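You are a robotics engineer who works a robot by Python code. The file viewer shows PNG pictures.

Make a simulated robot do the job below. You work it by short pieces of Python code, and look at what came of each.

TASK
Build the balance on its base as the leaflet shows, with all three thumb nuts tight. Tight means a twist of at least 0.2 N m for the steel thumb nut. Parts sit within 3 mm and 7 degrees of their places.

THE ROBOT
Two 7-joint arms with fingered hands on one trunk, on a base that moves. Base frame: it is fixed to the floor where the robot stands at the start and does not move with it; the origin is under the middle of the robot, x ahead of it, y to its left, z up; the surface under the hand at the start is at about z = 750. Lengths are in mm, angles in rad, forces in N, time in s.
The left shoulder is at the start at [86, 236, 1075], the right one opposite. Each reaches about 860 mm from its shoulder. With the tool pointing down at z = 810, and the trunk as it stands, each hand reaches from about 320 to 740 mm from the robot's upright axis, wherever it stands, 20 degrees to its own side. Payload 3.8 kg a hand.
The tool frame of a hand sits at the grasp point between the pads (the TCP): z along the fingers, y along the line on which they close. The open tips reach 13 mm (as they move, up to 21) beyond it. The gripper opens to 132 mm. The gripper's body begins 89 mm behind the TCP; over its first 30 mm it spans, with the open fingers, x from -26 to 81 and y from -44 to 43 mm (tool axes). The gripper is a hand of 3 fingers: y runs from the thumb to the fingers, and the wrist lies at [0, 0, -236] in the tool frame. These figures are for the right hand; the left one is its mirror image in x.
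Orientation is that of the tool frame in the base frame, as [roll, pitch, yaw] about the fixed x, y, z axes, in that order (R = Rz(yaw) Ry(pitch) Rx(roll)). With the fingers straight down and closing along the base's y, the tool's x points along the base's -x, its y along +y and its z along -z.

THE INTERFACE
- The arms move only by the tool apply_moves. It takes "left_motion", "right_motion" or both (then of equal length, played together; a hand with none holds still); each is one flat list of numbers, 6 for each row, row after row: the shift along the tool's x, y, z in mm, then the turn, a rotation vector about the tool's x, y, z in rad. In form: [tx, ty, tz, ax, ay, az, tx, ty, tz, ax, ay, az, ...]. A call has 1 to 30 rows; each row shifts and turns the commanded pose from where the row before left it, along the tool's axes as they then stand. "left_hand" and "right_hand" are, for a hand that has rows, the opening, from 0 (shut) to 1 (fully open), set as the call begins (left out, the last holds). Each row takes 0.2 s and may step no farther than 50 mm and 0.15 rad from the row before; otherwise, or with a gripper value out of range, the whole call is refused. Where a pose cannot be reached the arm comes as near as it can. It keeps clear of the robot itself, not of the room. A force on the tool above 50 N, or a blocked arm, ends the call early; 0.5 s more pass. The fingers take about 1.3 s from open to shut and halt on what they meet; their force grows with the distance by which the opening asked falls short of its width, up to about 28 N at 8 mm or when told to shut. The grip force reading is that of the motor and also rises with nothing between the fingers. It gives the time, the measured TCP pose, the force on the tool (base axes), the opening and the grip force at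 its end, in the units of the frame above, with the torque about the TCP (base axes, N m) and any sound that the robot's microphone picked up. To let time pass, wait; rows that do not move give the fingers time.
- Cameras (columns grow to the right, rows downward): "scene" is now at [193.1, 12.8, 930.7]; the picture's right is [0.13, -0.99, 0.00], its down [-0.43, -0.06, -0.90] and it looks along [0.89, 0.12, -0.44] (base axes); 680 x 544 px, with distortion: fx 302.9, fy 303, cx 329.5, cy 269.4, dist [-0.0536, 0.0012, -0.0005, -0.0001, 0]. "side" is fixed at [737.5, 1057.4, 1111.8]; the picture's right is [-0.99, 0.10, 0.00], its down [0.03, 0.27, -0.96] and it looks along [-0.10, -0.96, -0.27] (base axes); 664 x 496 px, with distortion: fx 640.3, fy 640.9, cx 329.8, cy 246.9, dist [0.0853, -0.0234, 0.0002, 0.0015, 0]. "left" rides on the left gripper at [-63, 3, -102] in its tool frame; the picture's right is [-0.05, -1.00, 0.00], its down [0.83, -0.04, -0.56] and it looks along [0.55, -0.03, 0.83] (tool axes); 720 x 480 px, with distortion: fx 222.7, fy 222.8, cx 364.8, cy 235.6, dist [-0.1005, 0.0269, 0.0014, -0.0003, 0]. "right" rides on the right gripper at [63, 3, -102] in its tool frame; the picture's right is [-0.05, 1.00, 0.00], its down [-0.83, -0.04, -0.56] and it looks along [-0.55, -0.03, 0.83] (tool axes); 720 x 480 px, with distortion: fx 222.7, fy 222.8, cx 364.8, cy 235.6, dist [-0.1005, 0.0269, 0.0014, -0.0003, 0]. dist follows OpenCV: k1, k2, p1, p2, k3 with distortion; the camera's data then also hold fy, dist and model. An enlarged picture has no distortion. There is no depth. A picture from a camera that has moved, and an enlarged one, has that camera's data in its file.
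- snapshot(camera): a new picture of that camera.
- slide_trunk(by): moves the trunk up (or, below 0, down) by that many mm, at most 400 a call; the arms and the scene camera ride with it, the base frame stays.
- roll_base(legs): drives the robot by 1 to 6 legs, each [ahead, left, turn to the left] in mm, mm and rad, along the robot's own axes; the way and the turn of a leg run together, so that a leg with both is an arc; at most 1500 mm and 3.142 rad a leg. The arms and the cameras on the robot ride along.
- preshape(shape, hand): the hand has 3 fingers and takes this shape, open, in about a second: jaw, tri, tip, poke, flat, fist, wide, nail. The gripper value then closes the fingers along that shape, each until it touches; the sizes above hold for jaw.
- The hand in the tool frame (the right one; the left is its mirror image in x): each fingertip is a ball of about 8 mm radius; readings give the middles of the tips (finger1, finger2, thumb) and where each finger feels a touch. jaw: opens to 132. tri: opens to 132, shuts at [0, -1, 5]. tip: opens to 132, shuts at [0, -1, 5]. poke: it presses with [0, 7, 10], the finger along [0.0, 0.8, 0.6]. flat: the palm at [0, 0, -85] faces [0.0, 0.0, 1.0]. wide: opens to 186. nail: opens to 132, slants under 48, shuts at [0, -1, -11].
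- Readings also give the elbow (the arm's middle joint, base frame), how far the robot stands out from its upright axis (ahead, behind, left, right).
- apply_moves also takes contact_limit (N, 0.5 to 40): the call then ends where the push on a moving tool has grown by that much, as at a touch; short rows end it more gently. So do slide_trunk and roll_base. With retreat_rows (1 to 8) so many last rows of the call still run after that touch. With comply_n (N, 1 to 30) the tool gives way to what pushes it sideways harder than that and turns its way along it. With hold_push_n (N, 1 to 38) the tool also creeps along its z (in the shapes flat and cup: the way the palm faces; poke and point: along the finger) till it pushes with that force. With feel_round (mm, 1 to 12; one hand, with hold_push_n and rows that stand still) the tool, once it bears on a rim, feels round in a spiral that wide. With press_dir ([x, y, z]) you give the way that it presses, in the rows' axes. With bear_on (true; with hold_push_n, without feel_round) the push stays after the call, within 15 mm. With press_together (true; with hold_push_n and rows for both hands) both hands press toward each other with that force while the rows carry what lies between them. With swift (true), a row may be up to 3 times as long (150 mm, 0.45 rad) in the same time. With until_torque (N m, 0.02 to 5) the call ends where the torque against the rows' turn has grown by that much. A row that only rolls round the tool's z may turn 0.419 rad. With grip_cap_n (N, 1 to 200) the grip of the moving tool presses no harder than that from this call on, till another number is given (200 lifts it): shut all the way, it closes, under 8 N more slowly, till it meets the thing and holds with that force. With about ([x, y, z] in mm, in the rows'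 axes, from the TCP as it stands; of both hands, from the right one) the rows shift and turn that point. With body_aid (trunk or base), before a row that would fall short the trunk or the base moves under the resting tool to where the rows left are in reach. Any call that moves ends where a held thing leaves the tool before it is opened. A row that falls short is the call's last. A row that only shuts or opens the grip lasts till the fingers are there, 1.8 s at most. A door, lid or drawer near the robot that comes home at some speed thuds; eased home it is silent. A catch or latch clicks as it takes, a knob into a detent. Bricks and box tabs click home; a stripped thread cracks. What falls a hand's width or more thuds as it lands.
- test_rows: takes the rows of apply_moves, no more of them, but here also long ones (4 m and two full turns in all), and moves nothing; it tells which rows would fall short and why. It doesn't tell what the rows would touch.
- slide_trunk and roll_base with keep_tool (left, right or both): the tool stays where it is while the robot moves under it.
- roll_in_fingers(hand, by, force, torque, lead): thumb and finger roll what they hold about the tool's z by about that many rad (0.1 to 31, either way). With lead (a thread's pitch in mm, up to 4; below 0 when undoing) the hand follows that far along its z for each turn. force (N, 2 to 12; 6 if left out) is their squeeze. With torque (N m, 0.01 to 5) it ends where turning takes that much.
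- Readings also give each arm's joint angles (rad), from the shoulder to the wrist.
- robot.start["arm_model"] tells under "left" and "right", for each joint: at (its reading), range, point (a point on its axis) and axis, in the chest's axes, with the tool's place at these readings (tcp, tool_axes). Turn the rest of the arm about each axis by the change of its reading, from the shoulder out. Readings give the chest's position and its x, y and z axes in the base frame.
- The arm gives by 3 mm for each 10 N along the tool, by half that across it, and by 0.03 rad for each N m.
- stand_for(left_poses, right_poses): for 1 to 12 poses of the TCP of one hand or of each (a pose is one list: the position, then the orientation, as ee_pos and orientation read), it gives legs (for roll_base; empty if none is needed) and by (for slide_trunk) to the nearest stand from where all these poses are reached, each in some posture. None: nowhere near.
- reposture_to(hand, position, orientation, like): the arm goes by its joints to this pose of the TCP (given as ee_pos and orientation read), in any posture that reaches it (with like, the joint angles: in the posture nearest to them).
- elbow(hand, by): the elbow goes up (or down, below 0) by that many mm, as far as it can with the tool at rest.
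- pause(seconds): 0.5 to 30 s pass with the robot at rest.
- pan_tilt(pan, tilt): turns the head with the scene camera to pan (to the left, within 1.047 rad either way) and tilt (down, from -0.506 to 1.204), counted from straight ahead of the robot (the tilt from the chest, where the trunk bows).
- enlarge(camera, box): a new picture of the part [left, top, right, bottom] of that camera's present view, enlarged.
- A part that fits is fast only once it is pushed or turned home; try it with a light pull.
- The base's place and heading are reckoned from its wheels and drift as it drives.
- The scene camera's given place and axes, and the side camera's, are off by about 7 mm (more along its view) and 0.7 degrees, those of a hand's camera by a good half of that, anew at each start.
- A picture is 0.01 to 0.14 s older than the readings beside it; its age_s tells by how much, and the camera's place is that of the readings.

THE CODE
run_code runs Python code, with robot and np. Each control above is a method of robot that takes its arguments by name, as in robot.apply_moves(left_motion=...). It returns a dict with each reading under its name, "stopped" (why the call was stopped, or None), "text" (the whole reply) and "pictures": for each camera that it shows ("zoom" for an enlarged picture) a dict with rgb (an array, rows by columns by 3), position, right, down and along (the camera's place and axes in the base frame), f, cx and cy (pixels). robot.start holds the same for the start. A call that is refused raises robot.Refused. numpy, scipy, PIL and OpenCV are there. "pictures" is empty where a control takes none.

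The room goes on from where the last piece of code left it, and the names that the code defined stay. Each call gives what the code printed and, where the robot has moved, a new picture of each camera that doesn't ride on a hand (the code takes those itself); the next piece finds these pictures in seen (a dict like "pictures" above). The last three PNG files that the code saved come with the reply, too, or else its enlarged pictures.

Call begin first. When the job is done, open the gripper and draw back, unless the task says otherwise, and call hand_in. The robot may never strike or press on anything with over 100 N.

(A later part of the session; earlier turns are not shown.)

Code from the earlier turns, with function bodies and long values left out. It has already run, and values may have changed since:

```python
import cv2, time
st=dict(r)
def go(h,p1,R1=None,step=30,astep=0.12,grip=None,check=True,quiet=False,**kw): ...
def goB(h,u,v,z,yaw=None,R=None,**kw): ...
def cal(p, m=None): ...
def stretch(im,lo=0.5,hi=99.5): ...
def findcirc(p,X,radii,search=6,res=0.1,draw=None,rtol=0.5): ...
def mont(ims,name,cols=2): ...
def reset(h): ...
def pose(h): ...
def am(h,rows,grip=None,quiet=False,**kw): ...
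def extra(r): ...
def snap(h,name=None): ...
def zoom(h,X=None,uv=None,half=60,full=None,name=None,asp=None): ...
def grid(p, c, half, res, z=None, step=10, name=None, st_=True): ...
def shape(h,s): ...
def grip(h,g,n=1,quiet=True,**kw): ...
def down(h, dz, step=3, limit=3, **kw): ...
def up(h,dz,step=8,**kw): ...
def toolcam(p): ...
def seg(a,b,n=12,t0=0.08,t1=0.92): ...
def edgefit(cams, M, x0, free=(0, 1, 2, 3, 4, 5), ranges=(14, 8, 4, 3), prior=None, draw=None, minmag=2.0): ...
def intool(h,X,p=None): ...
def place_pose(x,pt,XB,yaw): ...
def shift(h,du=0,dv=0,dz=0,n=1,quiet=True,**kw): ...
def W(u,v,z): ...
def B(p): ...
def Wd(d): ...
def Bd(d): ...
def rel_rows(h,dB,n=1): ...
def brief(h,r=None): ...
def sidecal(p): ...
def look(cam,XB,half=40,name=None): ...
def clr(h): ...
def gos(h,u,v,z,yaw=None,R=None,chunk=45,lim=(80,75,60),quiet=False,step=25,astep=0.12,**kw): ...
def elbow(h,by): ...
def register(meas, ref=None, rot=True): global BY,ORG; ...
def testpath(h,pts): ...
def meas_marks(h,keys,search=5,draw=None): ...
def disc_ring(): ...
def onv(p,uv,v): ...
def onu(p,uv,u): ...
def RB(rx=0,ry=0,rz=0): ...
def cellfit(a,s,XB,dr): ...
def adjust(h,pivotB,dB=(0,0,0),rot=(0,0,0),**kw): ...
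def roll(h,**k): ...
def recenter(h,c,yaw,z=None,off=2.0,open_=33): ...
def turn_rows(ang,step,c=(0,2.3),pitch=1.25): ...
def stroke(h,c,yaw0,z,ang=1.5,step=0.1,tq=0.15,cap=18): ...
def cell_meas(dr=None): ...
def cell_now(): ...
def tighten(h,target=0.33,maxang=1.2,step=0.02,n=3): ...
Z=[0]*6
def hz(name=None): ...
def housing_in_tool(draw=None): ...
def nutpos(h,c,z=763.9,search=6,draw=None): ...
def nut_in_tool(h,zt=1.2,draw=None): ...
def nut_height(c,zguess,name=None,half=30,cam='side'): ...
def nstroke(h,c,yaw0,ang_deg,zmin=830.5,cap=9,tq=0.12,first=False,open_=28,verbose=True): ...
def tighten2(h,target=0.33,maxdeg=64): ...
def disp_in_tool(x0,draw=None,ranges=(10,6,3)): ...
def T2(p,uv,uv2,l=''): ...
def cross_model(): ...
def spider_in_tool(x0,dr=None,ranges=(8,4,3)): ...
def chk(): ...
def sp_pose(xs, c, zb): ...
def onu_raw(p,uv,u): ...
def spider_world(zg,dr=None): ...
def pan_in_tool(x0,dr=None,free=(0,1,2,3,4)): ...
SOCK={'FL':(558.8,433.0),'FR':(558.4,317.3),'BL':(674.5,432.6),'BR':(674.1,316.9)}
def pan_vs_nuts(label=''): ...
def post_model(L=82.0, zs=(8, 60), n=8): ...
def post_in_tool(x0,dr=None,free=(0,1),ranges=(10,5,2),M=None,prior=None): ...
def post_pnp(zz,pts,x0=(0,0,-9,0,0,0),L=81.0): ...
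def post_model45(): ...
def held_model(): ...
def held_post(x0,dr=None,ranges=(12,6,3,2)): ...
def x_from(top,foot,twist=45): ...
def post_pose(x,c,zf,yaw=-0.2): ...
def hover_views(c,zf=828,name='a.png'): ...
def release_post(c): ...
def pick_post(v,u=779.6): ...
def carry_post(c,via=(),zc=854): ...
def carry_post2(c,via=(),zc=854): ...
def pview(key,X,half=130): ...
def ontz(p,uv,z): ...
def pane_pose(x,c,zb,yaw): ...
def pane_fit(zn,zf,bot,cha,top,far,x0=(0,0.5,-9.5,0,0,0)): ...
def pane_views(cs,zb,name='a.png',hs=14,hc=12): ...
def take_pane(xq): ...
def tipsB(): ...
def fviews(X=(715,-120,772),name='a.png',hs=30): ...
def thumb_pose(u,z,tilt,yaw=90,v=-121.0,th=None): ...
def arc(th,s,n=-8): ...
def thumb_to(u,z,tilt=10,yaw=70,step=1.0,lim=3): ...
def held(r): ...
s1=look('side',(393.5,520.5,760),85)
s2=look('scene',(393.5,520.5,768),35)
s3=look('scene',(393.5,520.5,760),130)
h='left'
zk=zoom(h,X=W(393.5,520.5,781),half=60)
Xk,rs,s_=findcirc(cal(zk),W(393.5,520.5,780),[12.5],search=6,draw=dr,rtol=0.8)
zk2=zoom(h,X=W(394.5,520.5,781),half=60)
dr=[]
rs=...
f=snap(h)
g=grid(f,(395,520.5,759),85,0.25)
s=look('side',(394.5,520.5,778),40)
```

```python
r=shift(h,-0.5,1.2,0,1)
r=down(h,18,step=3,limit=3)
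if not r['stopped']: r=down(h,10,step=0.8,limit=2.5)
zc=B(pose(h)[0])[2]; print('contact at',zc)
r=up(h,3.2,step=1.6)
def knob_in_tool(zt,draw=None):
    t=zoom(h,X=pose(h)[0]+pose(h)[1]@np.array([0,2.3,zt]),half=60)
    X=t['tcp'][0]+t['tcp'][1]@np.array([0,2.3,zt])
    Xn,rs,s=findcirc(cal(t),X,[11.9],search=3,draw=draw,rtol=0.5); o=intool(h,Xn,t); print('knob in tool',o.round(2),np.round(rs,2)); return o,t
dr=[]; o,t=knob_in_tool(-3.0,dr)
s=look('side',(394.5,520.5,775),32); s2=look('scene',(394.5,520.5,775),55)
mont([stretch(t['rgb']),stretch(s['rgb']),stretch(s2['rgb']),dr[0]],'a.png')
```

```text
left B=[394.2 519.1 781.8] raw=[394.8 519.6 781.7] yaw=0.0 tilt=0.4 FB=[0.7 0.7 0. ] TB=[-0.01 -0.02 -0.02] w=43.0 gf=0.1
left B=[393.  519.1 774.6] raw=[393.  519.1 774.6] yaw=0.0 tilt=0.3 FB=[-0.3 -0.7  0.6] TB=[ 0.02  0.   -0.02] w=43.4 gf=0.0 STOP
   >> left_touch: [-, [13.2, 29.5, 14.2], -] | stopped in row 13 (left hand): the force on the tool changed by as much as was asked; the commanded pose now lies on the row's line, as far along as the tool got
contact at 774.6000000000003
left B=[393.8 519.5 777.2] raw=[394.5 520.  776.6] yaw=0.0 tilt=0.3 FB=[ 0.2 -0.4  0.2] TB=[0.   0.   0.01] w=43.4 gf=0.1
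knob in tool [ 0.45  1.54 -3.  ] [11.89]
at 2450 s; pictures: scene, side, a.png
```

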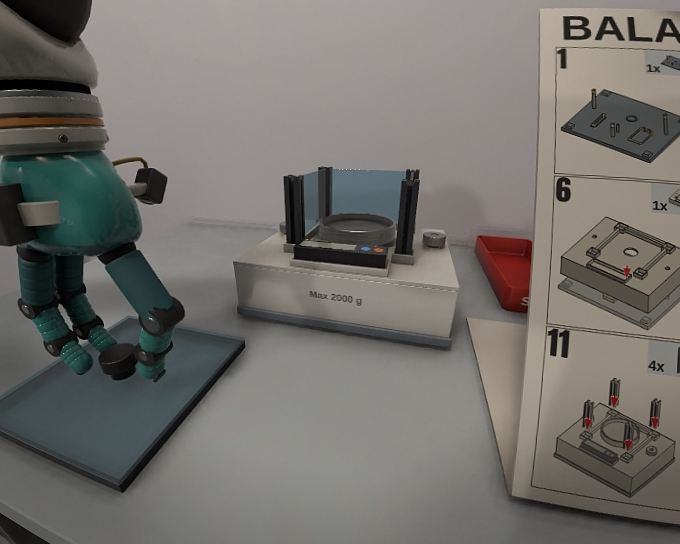

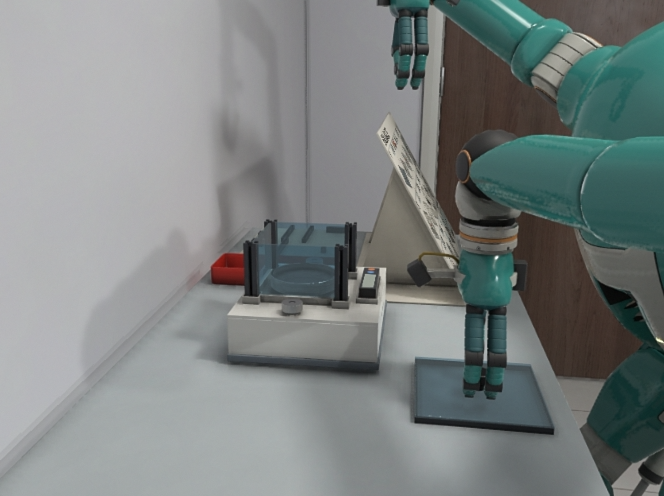

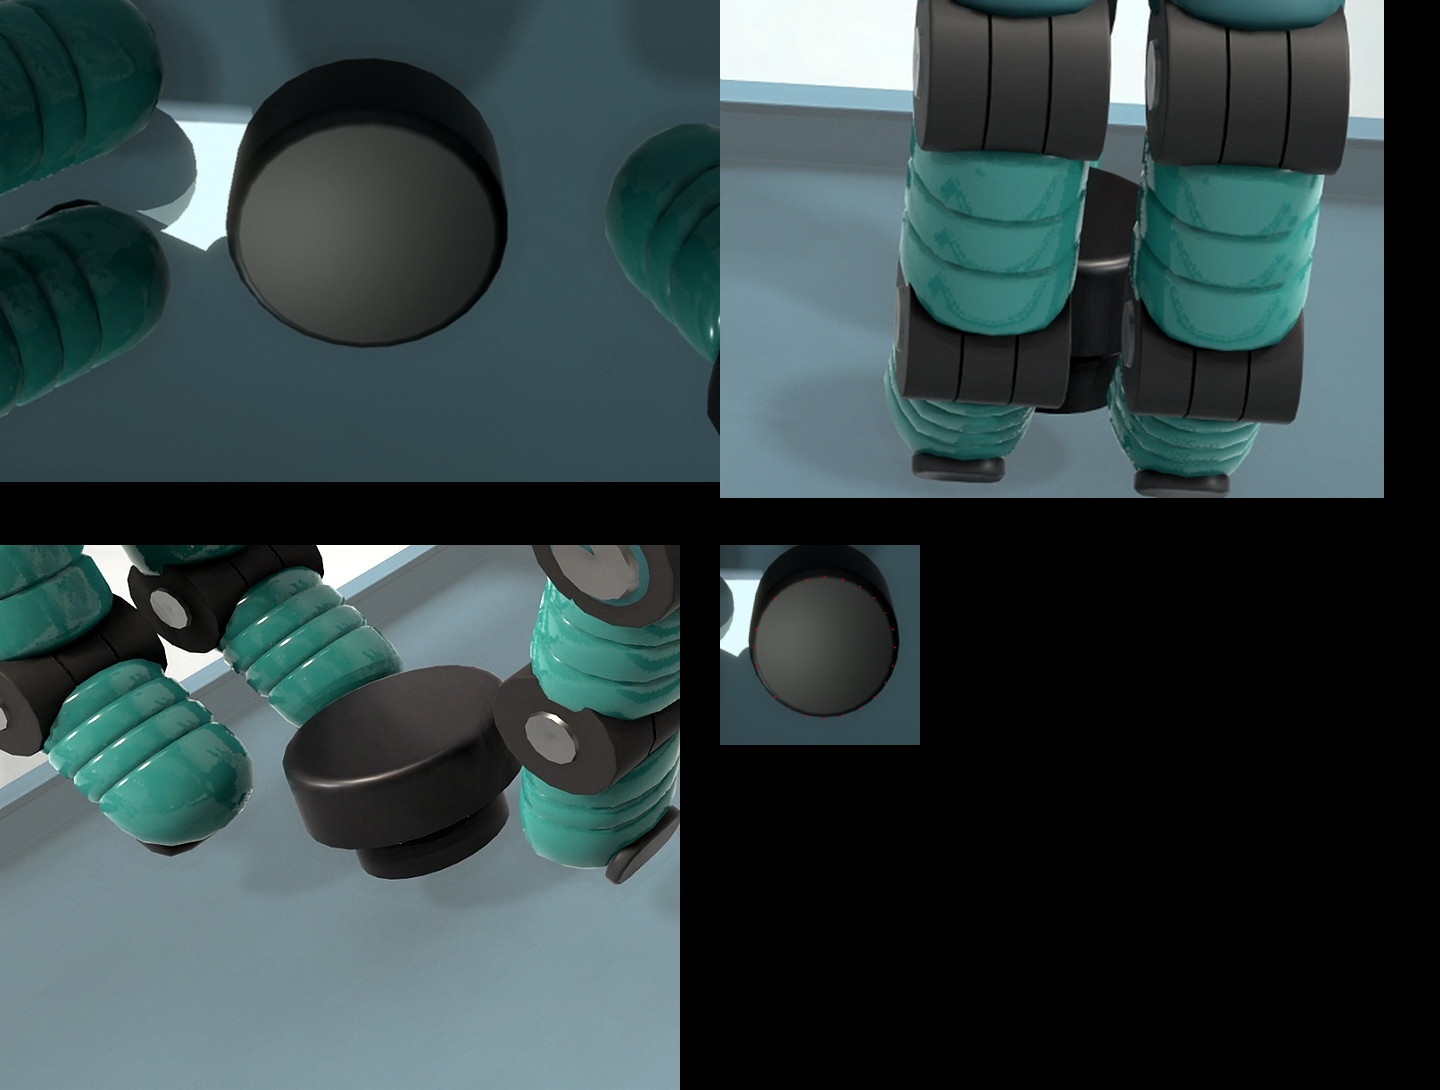

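```python
def tch(r): print(r.get(h+'_touch'),st[h+'_grip_width'],st[h+'_grip_force'],st[h+'_fingertips'],Bd(st[h+'_force']).round(1),r['stopped'])
r=am(h,[[0.45,-0.75,-0.4,0,0,0]],quiet=True)
for w in (27,21,17,13.5):
    r=grip(h,w/132,n=4,grip_cap_n=200); tch(r)
o,t0=knob_in_tool(-2.6)
r=up(h,4,step=1); tch(r)
ims=[stretch(t0['rgb'])]
for i in range(3):
    r=am(h,[Z]*25,quiet=True); tch(r); o,t=knob_in_tool(-2.6)
ims.append(stretch(t['rgb']))
s=look('side',(394.5,520.5,765),85); f=snap(h)
mont(ims+[stretch(s['rgb']),stretch(f['rgb'])],'a.png')
```

```text
None 26.3 0.1 [[-11.7, 21.6, 4.7], [12.0, 21.9, 6.0], [-0.2, -21.6, 4.1]] [-0.3  1.4 -0.9] None
[[-6.5, 12.9, 5.5], [7.9, 13.1, 6.2], [1.1, -9.4, 3.8]] 21.3 3.4 [[-11.6, 17.4, 5.1], [12.3, 17.9, 4.6], [-0.2, -17.9, 2.4]] [0.4 0.9 2.2] None
[[-7.4, 12.2, 5.5], [7.5, 12.7, 4.9], [0.8, -10.2, 2.9]] 20.6 12.6 [[-12.2, 16.3, 4.8], [12.2, 16.7, 4.8], [-0.2, -17.6, 3.2]] [0.1 0.3 0.3] None
[[-8.0, 11.5, 4.6], [7.7, 13.5, 4.7], [0.3, -10.1, 3.1]] 20.0 23.0 [[-12.2, 16.3, 4.8], [11.4, 17.2, 3.9], [-0.8, -15.4, 2.8]] [ 0.5 -0.8  0.6] None
knob in tool [ 0.31  2.23 -2.6 ] [11.81]
left B=[393.6 518.4 781.4] raw=[393.9 517.4 780.5] yaw=0.0 tilt=0.5 FB=[ 0.2 -0.3 -1. ] TB=[-0.01 -0.01  0.02] w=20.0 gf=23.4
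   >> left_touch: [[-8.1, 12.7, 4.3], [7.6, 13.1, 5.4], [1.2, -10.1, 2.8]]
[[-8.1, 12.7, 4.3], [7.6, 13.1, 5.4], [1.2, -10.1, 2.8]] 20.0 23.4 [[-12.2, 16.3, 4.8], [11.4, 17.2, 3.9], [-0.8, -15.4, 2.8]] [ 0.2 -0.3 -1. ] None
[[-8.1, 11.9, 4.9], [8.6, 12.4, 5.1], [0.8, -9.1, 3.1]] 20.0 23.4 [[-12.2, 16.3, 4.8], [11.4, 17.2, 3.9], [-0.8, -15.4, 2.8]] [ 0.1  0.  -0.9] None
knob in tool [ 0.31  2.3  -2.6 ] [11.83]
[[-8.2, 11.8, 5.0], [7.1, 13.0, 4.4], [1.0, -10.0, 3.2]] 20.0 23.0 [[-12.2, 16.3, 4.8], [11.4, 17.2, 3.9], [-0.8, -15.4, 2.8]] [ 0.7 -0.9 -1.2] None
knob in tool [ 0.31  2.3  -2.6 ] [11.83]
[[-8.1, 11.9, 4.7], [8.8, 13.5, 4.6], [0.9, -9.8, 2.6]] 20.4 23.3 [[-12.2, 16.3, 4.8], [12.6, 17.1, 4.6], [-0.8, -15.4, 2.8]] [ 0.  -0.5 -1.2] None
knob in tool [ 0.24  2.51 -2.6 ] [11.84]
at 2473 s; pictures: scene, side, a.png
```

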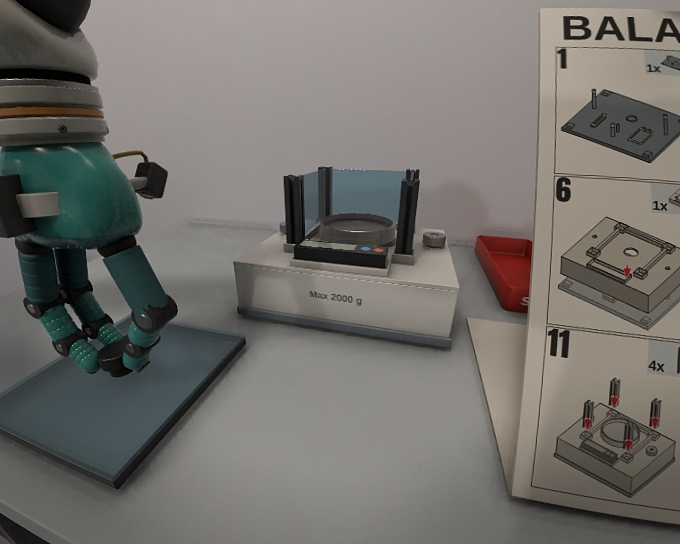

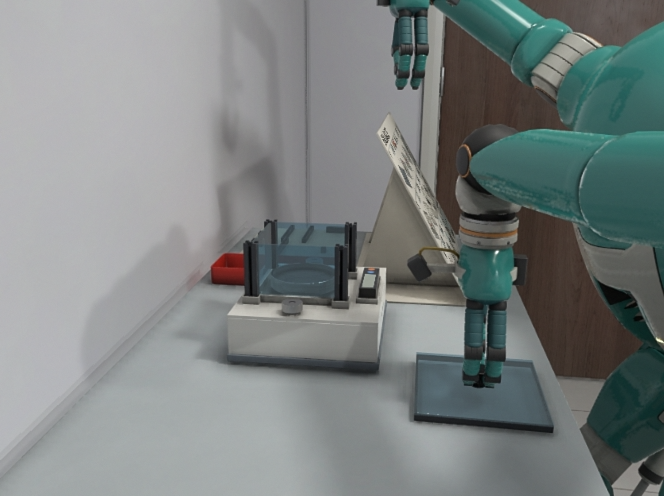

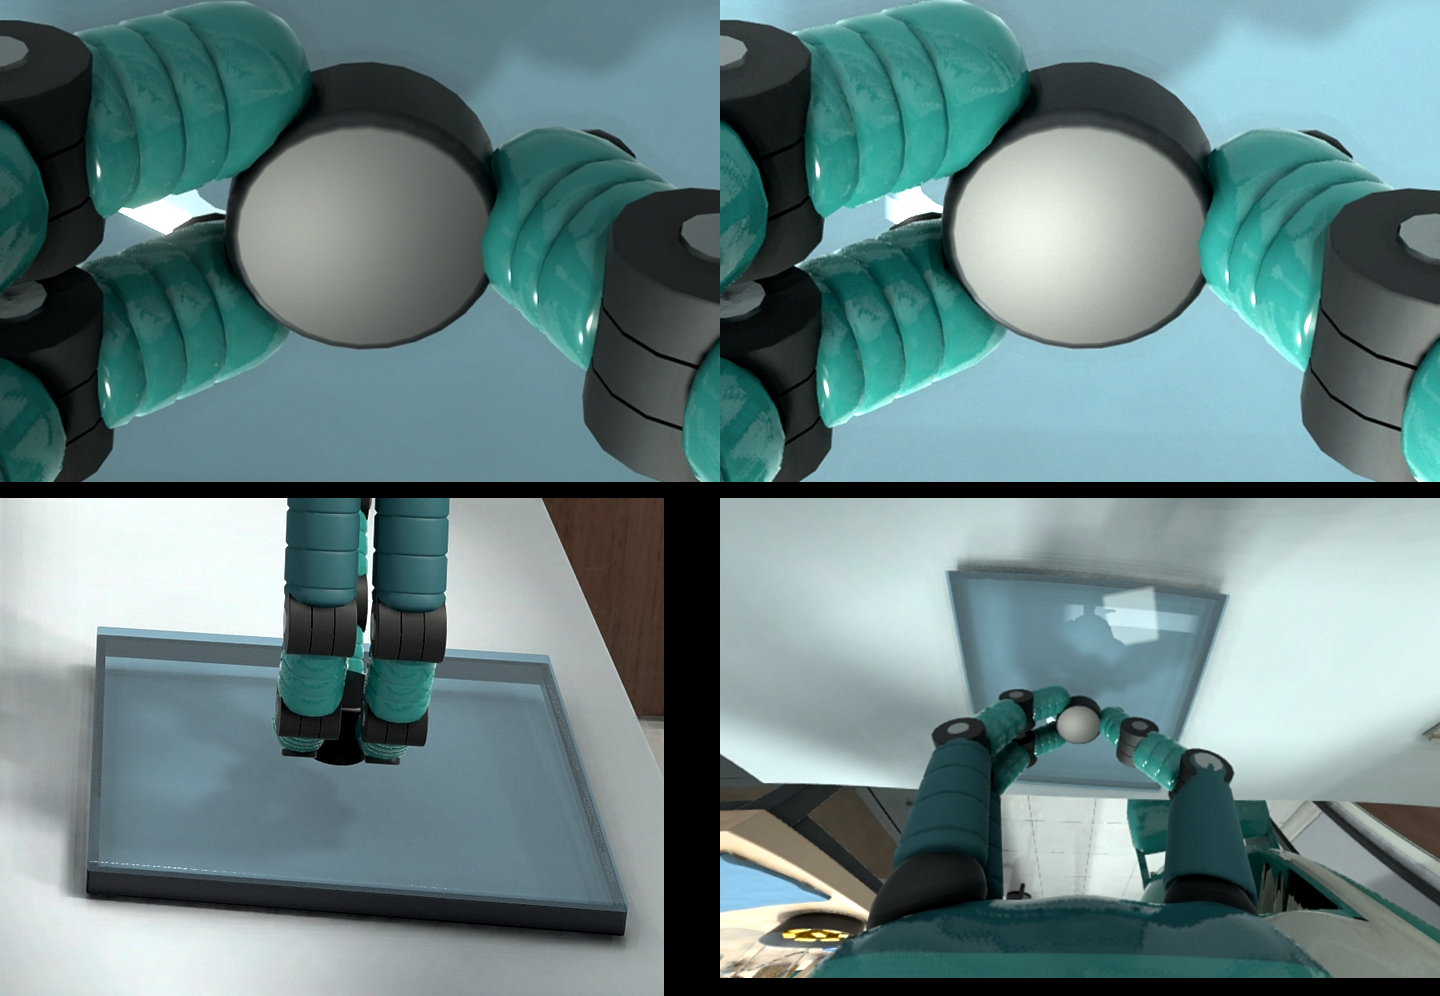

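```python
r=up(h,4,step=1)
rows=(rel_rows(h,(0,14,0),2)+rel_rows(h,(0,-14,0),2)+rel_rows(h,(0,0,4),1)+rel_rows(h,(0,0,-4),1)+rel_rows(h,(7,0,0),1)+rel_rows(h,(-7,0,0),1)+[Z]*2)*2
r=am(h,rows,quiet=True); tch(r); o,t=knob_in_tool(-2.6)
LS=137.0
def lid_in_tool(x0,dr=None,ranges=(12,6,3,2)):
    za=zoom(h,uv=(290,140),half=90); zb=zoom(h,uv=(445,150),half=90); zc_=zoom(h,uv=(365,265),half=130)
    a=LS/2
    Ma=np.vstack([seg((-a,a,0),(-a,0,0),14),seg((-a,a,0),(-15,a,0),12)])
    Mb=np.vstack([seg((-a,-a,0),(-a,0,0),14),seg((-a,-a,0),(5,-a,0),14)])
    Mc=np.vstack([seg((a,35,0),(a,-45,0),14)])
    return edgefit([toolcam(za),toolcam(zb),toolcam(zc_)],[Ma,Mb,Mc],x0,ranges=ranges,draw=dr,prior=[3,3,3,0.1,0.1,0.1])
dr=[]; xl=lid_in_tool([0.3,2.5,17.3,0,0,0],dr)
mont(dr,'a.png')
```

```text
left B=[393.8 518.3 785.5] raw=[394.9 517.9 785.7] yaw=0.0 tilt=0.5 FB=[-0.2 -0.6 -0.6] TB=[-0.02 -0.01  0.  ] w=20.4 gf=23.0
   >> left_touch: [[-7.7, 11.9, 5.6], [7.6, 13.6, 5.1], [0.9, -9.1, 3.2]]
[[-8.4, 11.9, 5.4], [7.8, 12.0, 4.6], [0.6, -10.2, 2.7]] 19.9 23.0 [[-11.7, 16.3, 4.1], [12.6, 17.1, 4.6], [-0.8, -15.4, 2.8]] [-0.   0.5 -1.5] None
knob in tool [ 0.26  2.53 -2.6 ] [11.83]
edgefit [-0.15  2.97 18.57] [ 0.99 -0.65  1.22] med res 0.16 px n 60
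at 2478 s; pictures: scene, side, a.png
```

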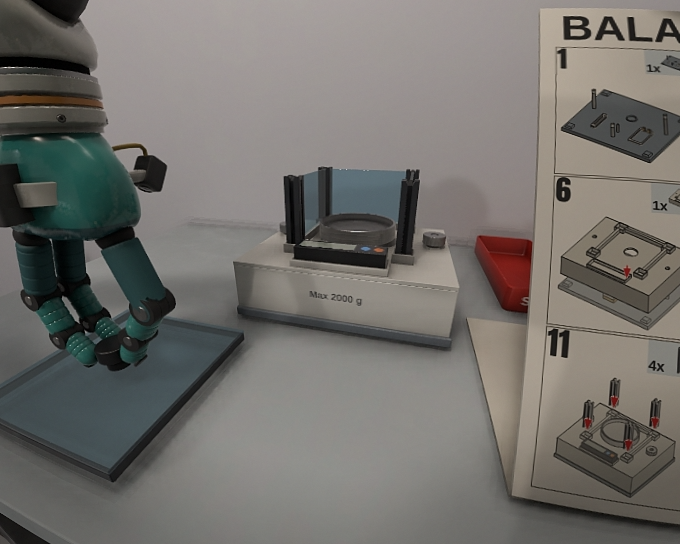

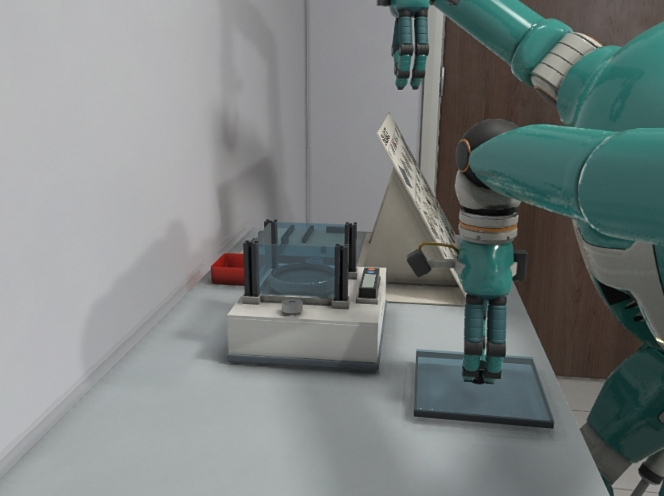

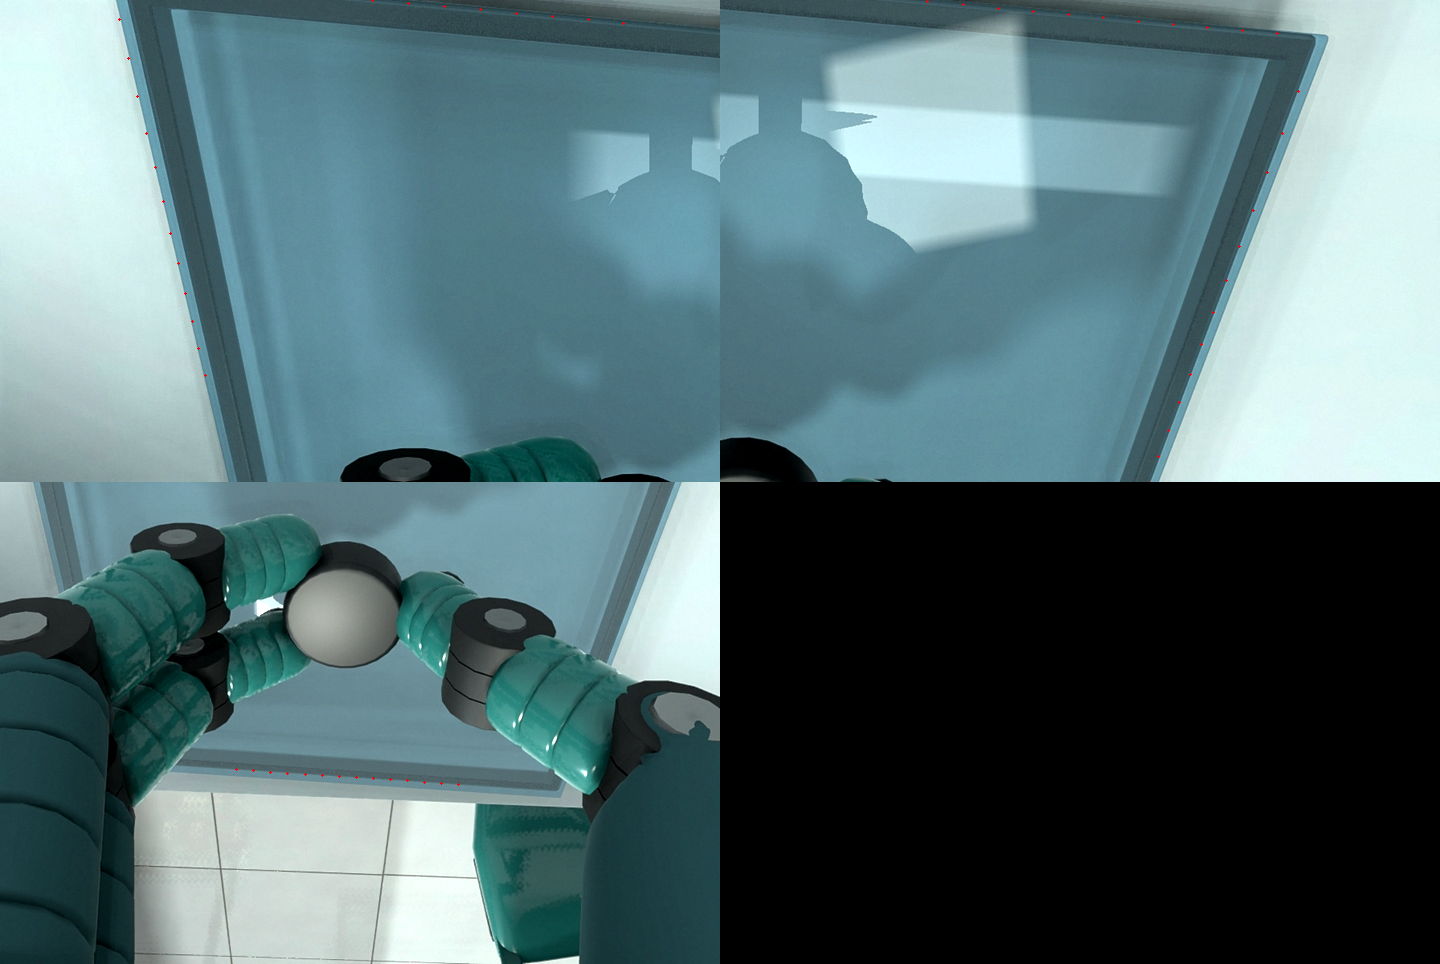

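```python
def lid_in_tool(x0,dr=None,ranges=(6,3,2),LS=138.0):
    za=zoom(h,uv=(290,120),half=90); zb=zoom(h,uv=(445,135),half=90); zc_=zoom(h,uv=(385,290),half=70)
    a=LS/2
    Ma=np.vstack([seg((-a,a,0),(-a,0,0),14),seg((-a,a,0),(-15,a,0),12)])
    Mb=np.vstack([seg((-a,-a,0),(-a,0,0),14),seg((-a,-a,0),(5,-a,0),14)])
    Mc=np.vstack([seg((a,20,0),(a,-a,0),14),seg((a,-a,0),(a-6,-a,0),3)])
    cams=[toolcam(za),toolcam(zb),toolcam(zc_)]
    return edgefit(cams,[Ma,Mb,Mc],x0,ranges=ranges,draw=dr,prior=[3,3,3,0.1,0.1,0.1]),(za,zb,zc_)
dr=[]; xl2,zz=lid_in_tool([0.3,2.8,18.5,np.radians(1),np.radians(1.0),np.radians(1.2)],dr,ranges=(8,4,2))
mont(dr,'a.png')
```

```text
edgefit [ 0.24  3.2  18.36] [1.09 0.75 1.36] med res 0.22 px n 72
at 2478 s; pictures: a.png
```

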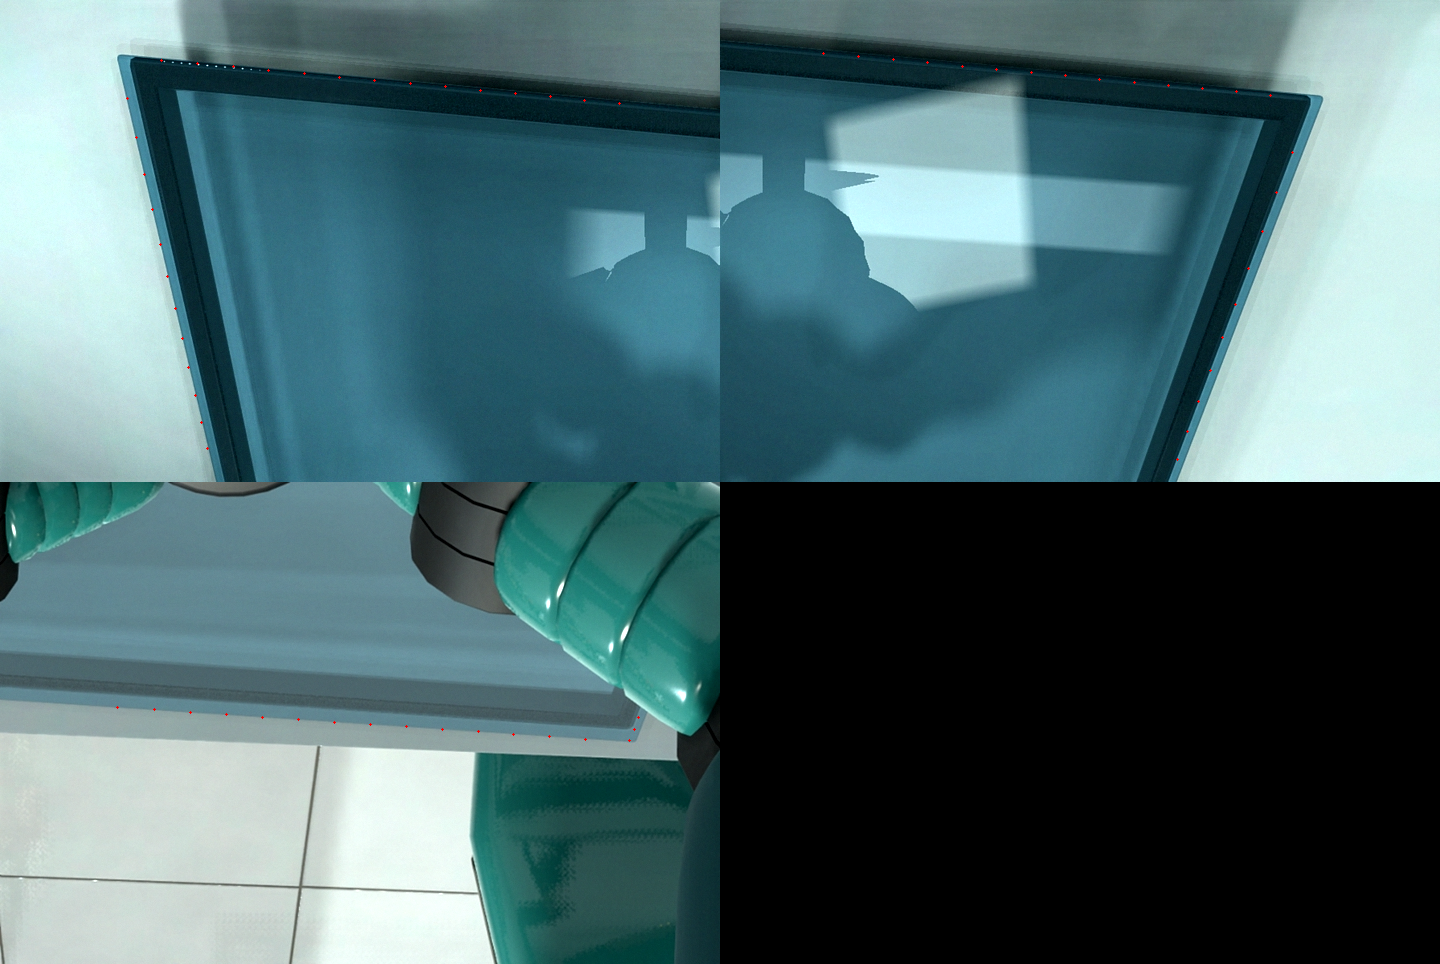

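```python
def held(r):
    t=r.get(h+'_touch'); print('  ',B(pose(h)[0]).round(0),t,st[h+'_grip_width'],st[h+'_grip_force'],r['stopped'])
    assert t and sum(x is not None for x in t)==3 and not r['stopped'],'lost touch'
xl=np.r_[0.24,2.9,18.0,np.radians([1.1,0.75,1.3])]
CC=np.mean([SOCK[k] for k in SOCK],axis=0); print(CC)
def lid_pose(x,c,ztop,yaw=-0.2): return place_pose(x,(0,0,0),(c[0],c[1],ztop),yaw)
for (u,v,z) in [(405,480,830),(415,440,900),(440,420,950),(530,395,948)]:
    r=goB(h,u,v,z,0,step=8,quiet=True); held(r)
p1,R1=lid_pose(xl,CC,921); r=go(h,p1,R1,step=7,astep=0.03); held(r)
def lid_views(zc=902,name='a.png'):
    za=zoom(h,uv=(262,98),half=50); zb=zoom(h,uv=(488,118),half=50)
    ims=[cv2.resize(stretch(z['rgb']),(520,347)) for z in (za,zb)]; out=[za,zb]
    for c in [(CC[0]+63,CC[1]+63),(CC[0]-63,CC[1]+63)]:
        s=look('side',(c[0],c[1],zc),22); out.append(s); ims.append(cv2.resize(stretch(s['rgb']),(520,388)))
    for c in [(CC[0]-63,CC[1]+63),(CC[0]-63,CC[1]-63)]:
        s=look('scene',(c[0],c[1],zc),20); out.append(s); ims.append(cv2.resize(stretch(s['rgb']),(520,416)))
    mont([ims[i] for i in (0,2,4,1,3,5)],name,cols=3); return out
lv=lid_views(906)
```

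```text
[616.45 374.95]
   [405. 480. 830.] [[-7.6, 11.6, 4.9], [7.3, 12.9, 5.1], [1.7, -9.8, 3.1]] 19.9 22.8 None
   [415. 440. 900.] [[-8.1, 11.2, 5.1], [8.3, 13.1, 5.0], [0.9, -9.9, 3.5]] 19.9 22.7 None
   [440. 420. 950.] [[-8.0, 12.2, 5.1], [7.9, 13.1, 4.6], [1.4, -10.2, 3.6]] 19.6 21.7 None
   [530. 395. 948.] [[-7.4, 12.5, 4.6], [8.3, 12.9, 5.2], [1.1, -9.5, 3.1]] 19.6 21.4 None
left B=[616.5 371.7 938.8] raw=[615.9 372.  937.3] yaw=1.1 tilt=1.4 FB=[-0.4  1.  -0.8] TB=[-0.02 -0.   -0.02] w=19.6 gf=21.4
   >> left_touch: [[-7.4, 12.2, 4.6], [8.3, 12.9, 5.5], [1.6, -10.4, 3.1]]
   [616. 372. 939.] [[-7.4, 12.2, 4.6], [8.3, 12.9, 5.5], [1.6, -10.4, 3.1]] 19.6 21.4 None
at 2491 s; pictures: scene, side, a.png
```

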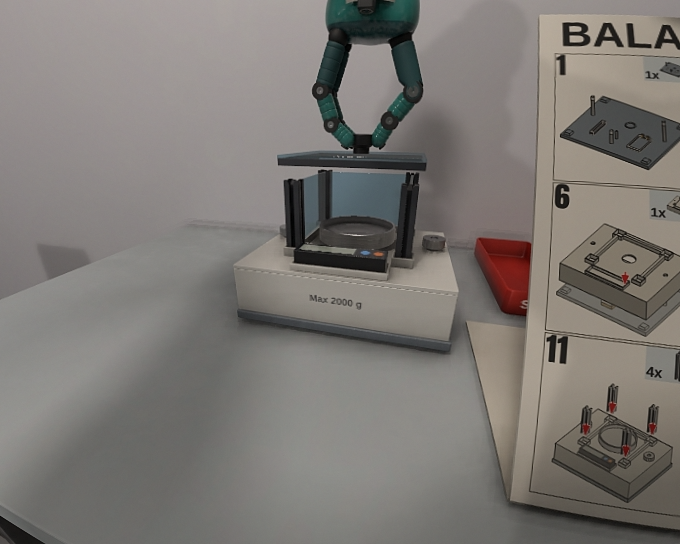

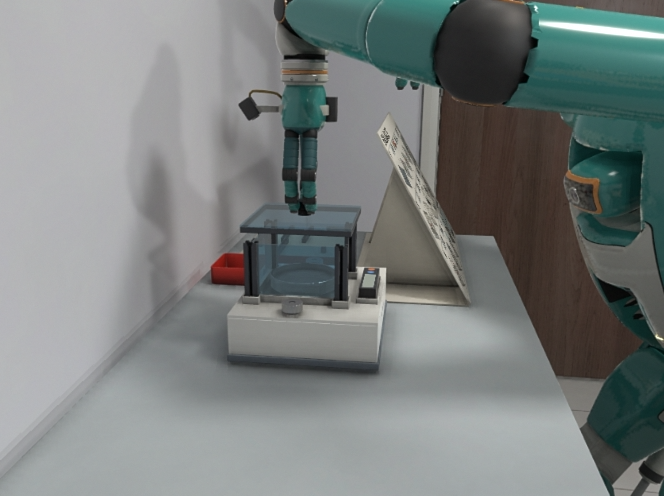

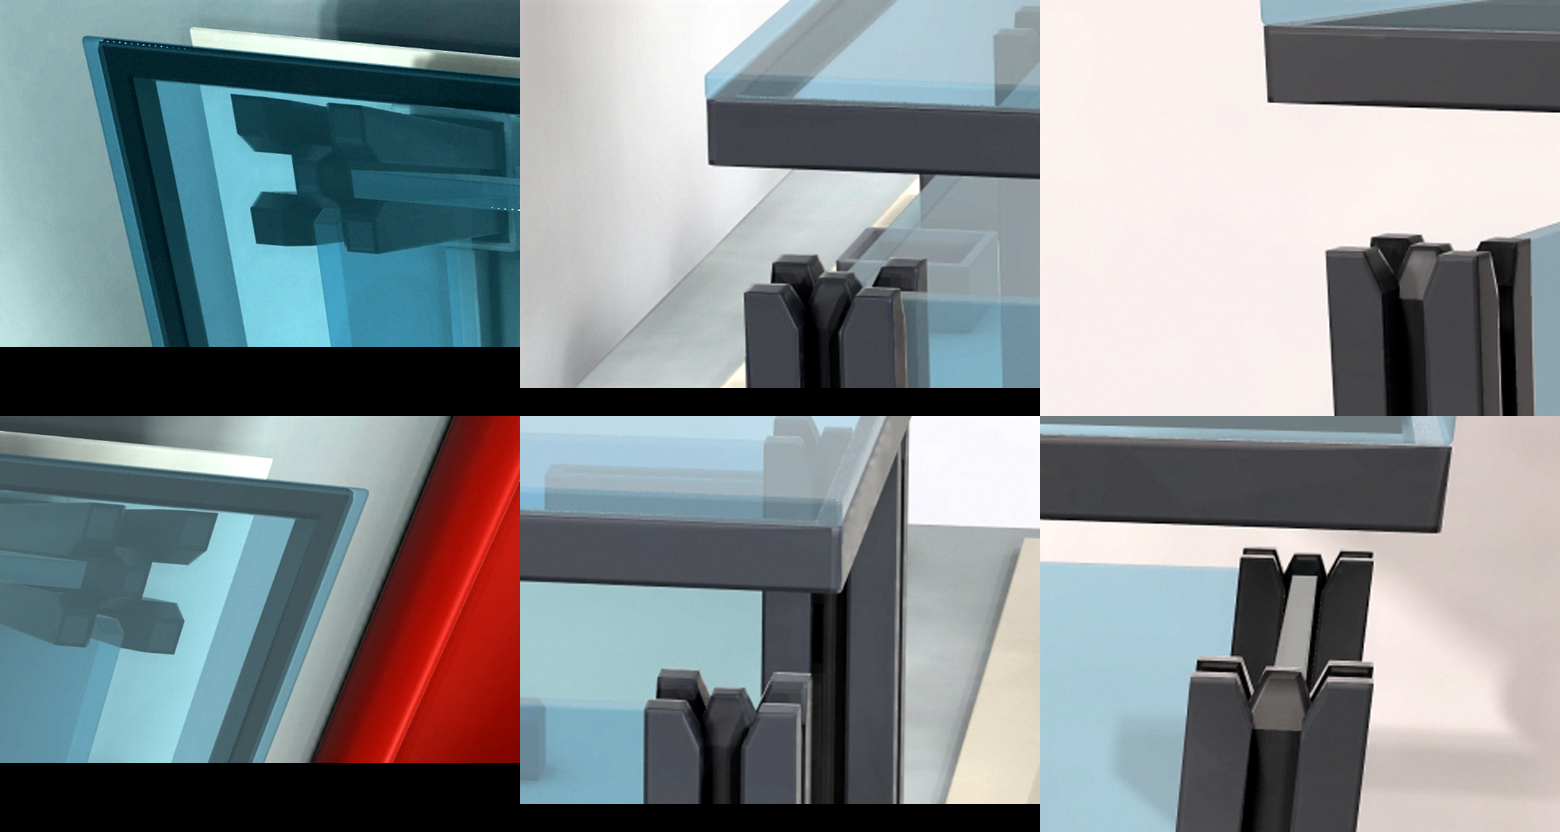

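```python
r=adjust(h,(CC[0],CC[1],911),(0.75,0.4,0),(-0.6,0.4,0.15),quiet=True)
r=down(h,10.8,step=1.5,limit=3); held(r)
lv=lid_views(900)
```

```text
left B=[617.5 372.5 927.9] raw=[617.8 373.4 928.5] yaw=1.2 tilt=0.5 FB=[-0.3 -0.5 -1.1] TB=[-0.03 -0.02  0.02] w=19.6 gf=20.9
   >> left_touch: [[-7.6, 12.6, 4.7], [7.9, 12.6, 5.4], [0.9, -10.4, 2.7]]
   [617. 372. 928.] [[-7.6, 12.6, 4.7], [7.9, 12.6, 5.4], [0.9, -10.4, 2.7]] 19.6 20.9 None
at 2494 s; pictures: scene, side, a.png
```

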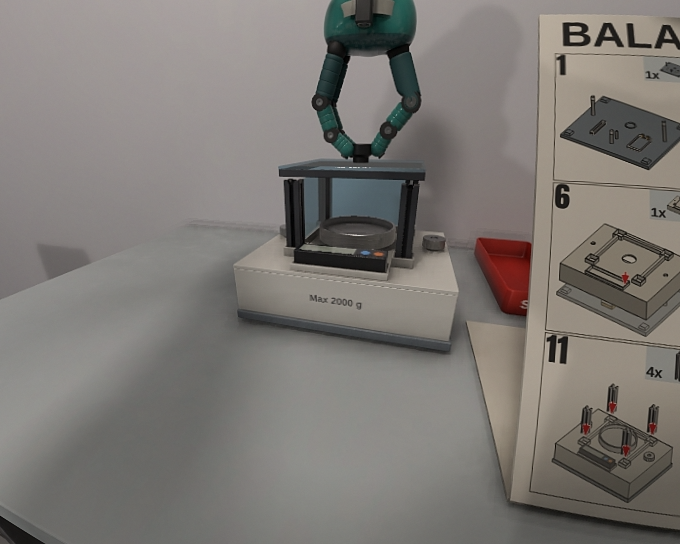

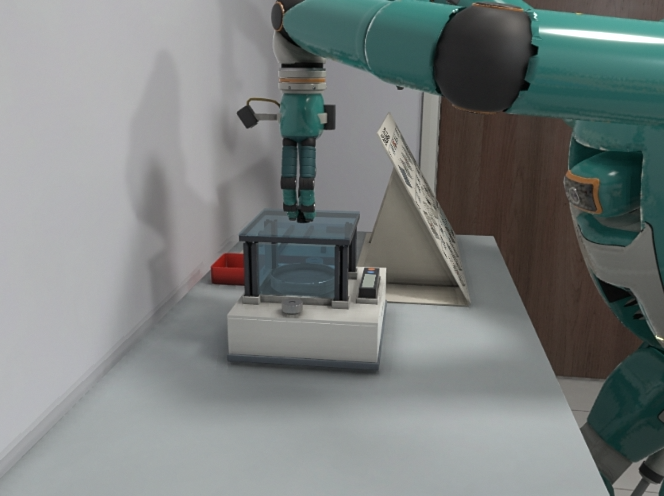

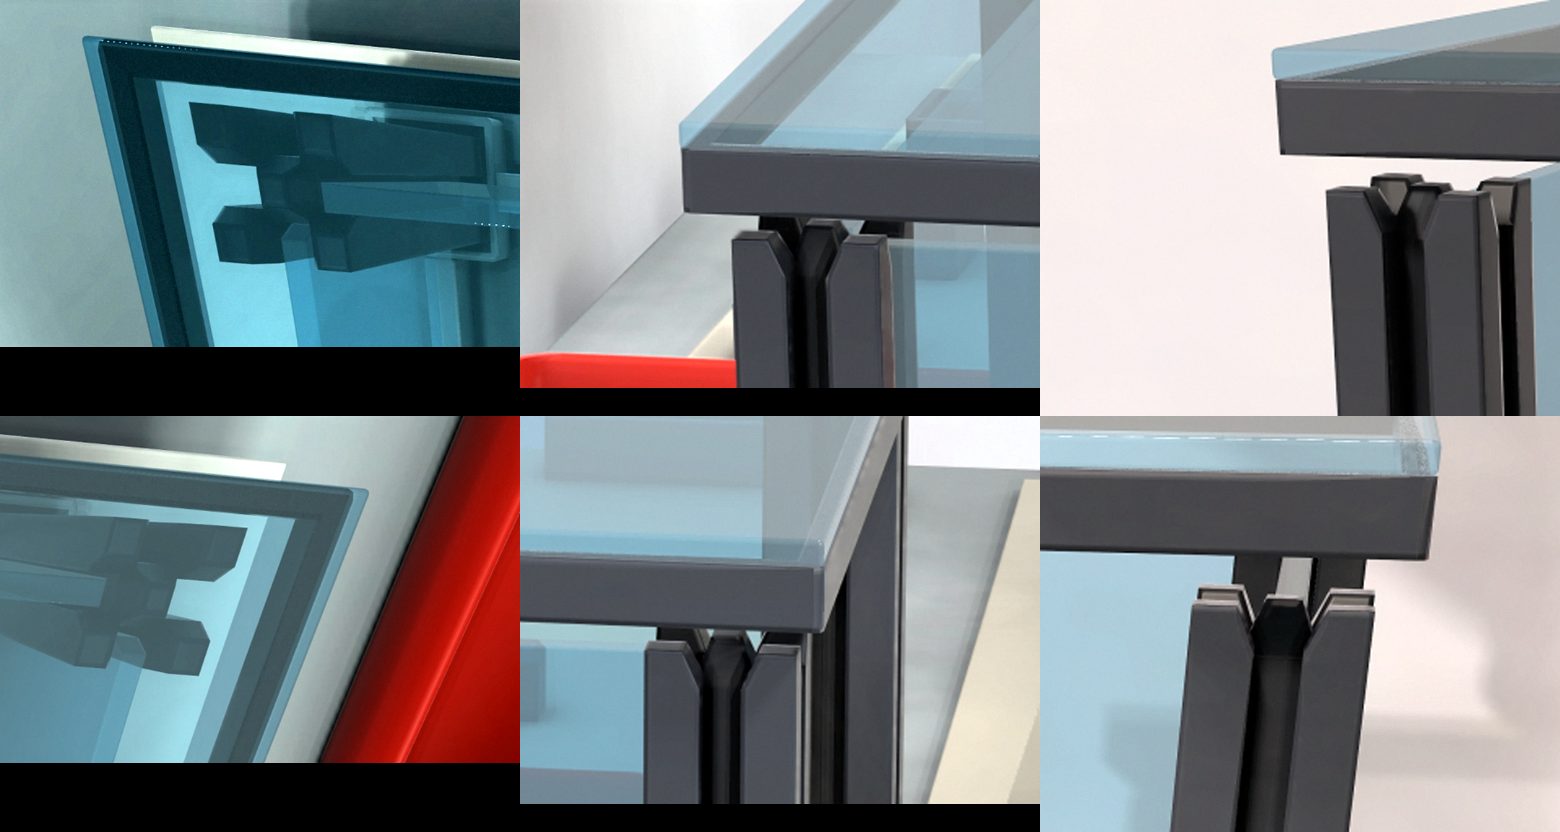

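```python
r=shift(h,-0.8,0.3,0,1)
r=down(h,15,step=0.7,limit=3)
lv=lid_views(896)
```

```text
left B=[617.3 373.5 917.4] raw=[617.3 373.5 917.4] yaw=1.1 tilt=0.6 FB=[-0.  -0.4  0.3] TB=[-0.    0.01  0.03] w=19.3 gf=20.5 STOP
   >> left_touch: [[-8.0, 11.3, 4.9], [8.2, 13.2, 5.1], [1.1, -10.1, 2.8]] | stopped in row 20 (left hand): the force on the tool changed by as much as was asked; the commanded pose now lies on the row's line, as far along as the tool got
at 2499 s; pictures: scene, side, a.png
```

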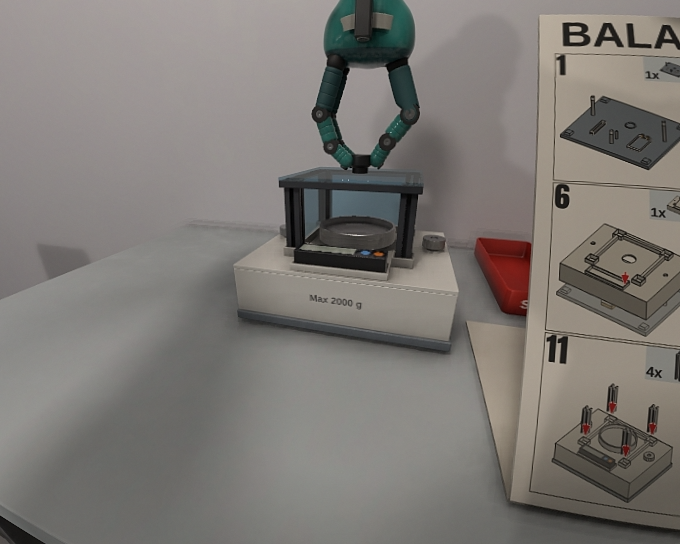

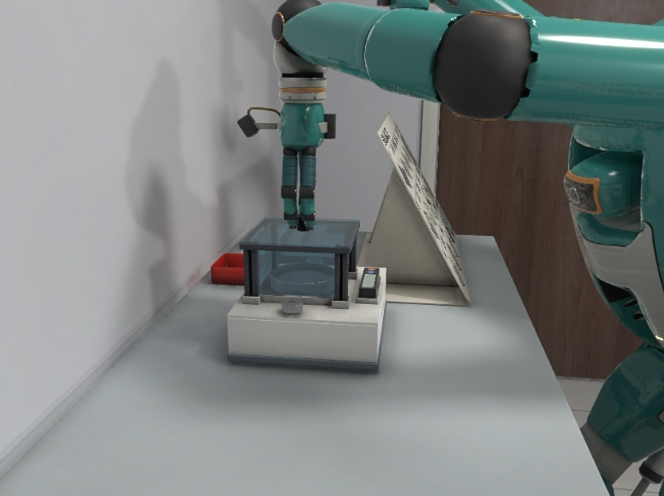

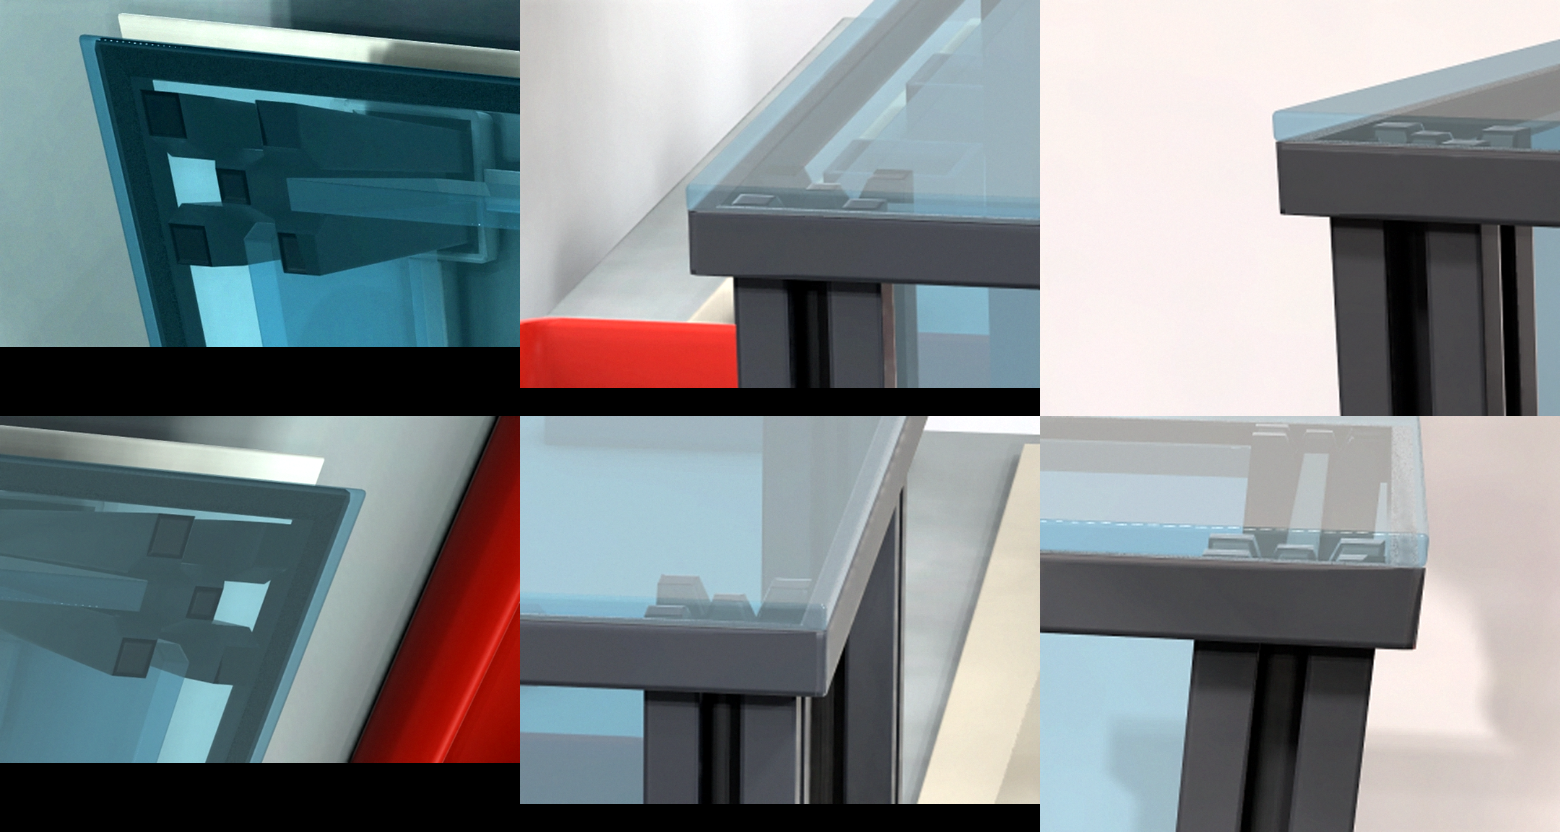

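```python
r=am(h,[Z]*6,hold_push_n=5,quiet=True); brief(h,r); extra(r)
r=grip(h,22/132,n=3); extra(r)
r=grip(h,40/132,n=4); extra(r); reset(h)
r=up(h,40,step=4)
r=goB(h,590,374,1000,0,step=10)
f=zoom(h,X=W(CC[0],CC[1],880),half=150)
s=look('side',(616,375,850),100); s2=look('scene',(616,375,850),115)
mont([stretch(f['rgb']),s['rgb'],s2['rgb']],'a.png')
```

```text
left B=[617.3 373.4 917.2] raw=[617.3 373.4 917.2] yaw=1.1 tilt=0.5 FB=[ 1.  -0.1  4.1] TB=[ 0.06  0.02 -0.02] w=19.4 gf=20.4
   >> left_mean force: [0.1, 0.03, 3.25] | left_touch: [[-8.2, 12.4, 4.9], [8.4, 13.2, 5.6], [0.5, -10.1, 2.9]] | right_mean force: [-0.28, -0.07, -0.05]
   >> left_mean force: [0.49, 0.43, 0.94] | left_touch: [[-7.2, 13.4, 4.9], [8.2, 13.0, 5.3], [1.3, -10.3, 3.6]] | right_mean force: [-0.04, 0.06, -0.1]
   >> left_mean force: [-0.03, 0.15, 0.19] | right_mean force: [0.08, 0.07, -0.03]
left B=[617.5 373.5 955.6] raw=[617.7 373.5 953.9] yaw=1.1 tilt=0.5 FB=[0.5 0.6 0.5] TB=[ 0.01  0.01 -0.03] w=40.9 gf=0.0
left B=[589.7 373.6 999.4] raw=[589.1 372.9 998.3] yaw=0.1 tilt=0.4 FB=[ 0.  -0.6  0.5] TB=[ 0.02 -0.01 -0.03] w=40.8 gf=0.0
at 2507 s; pictures: scene, side, a.png
```

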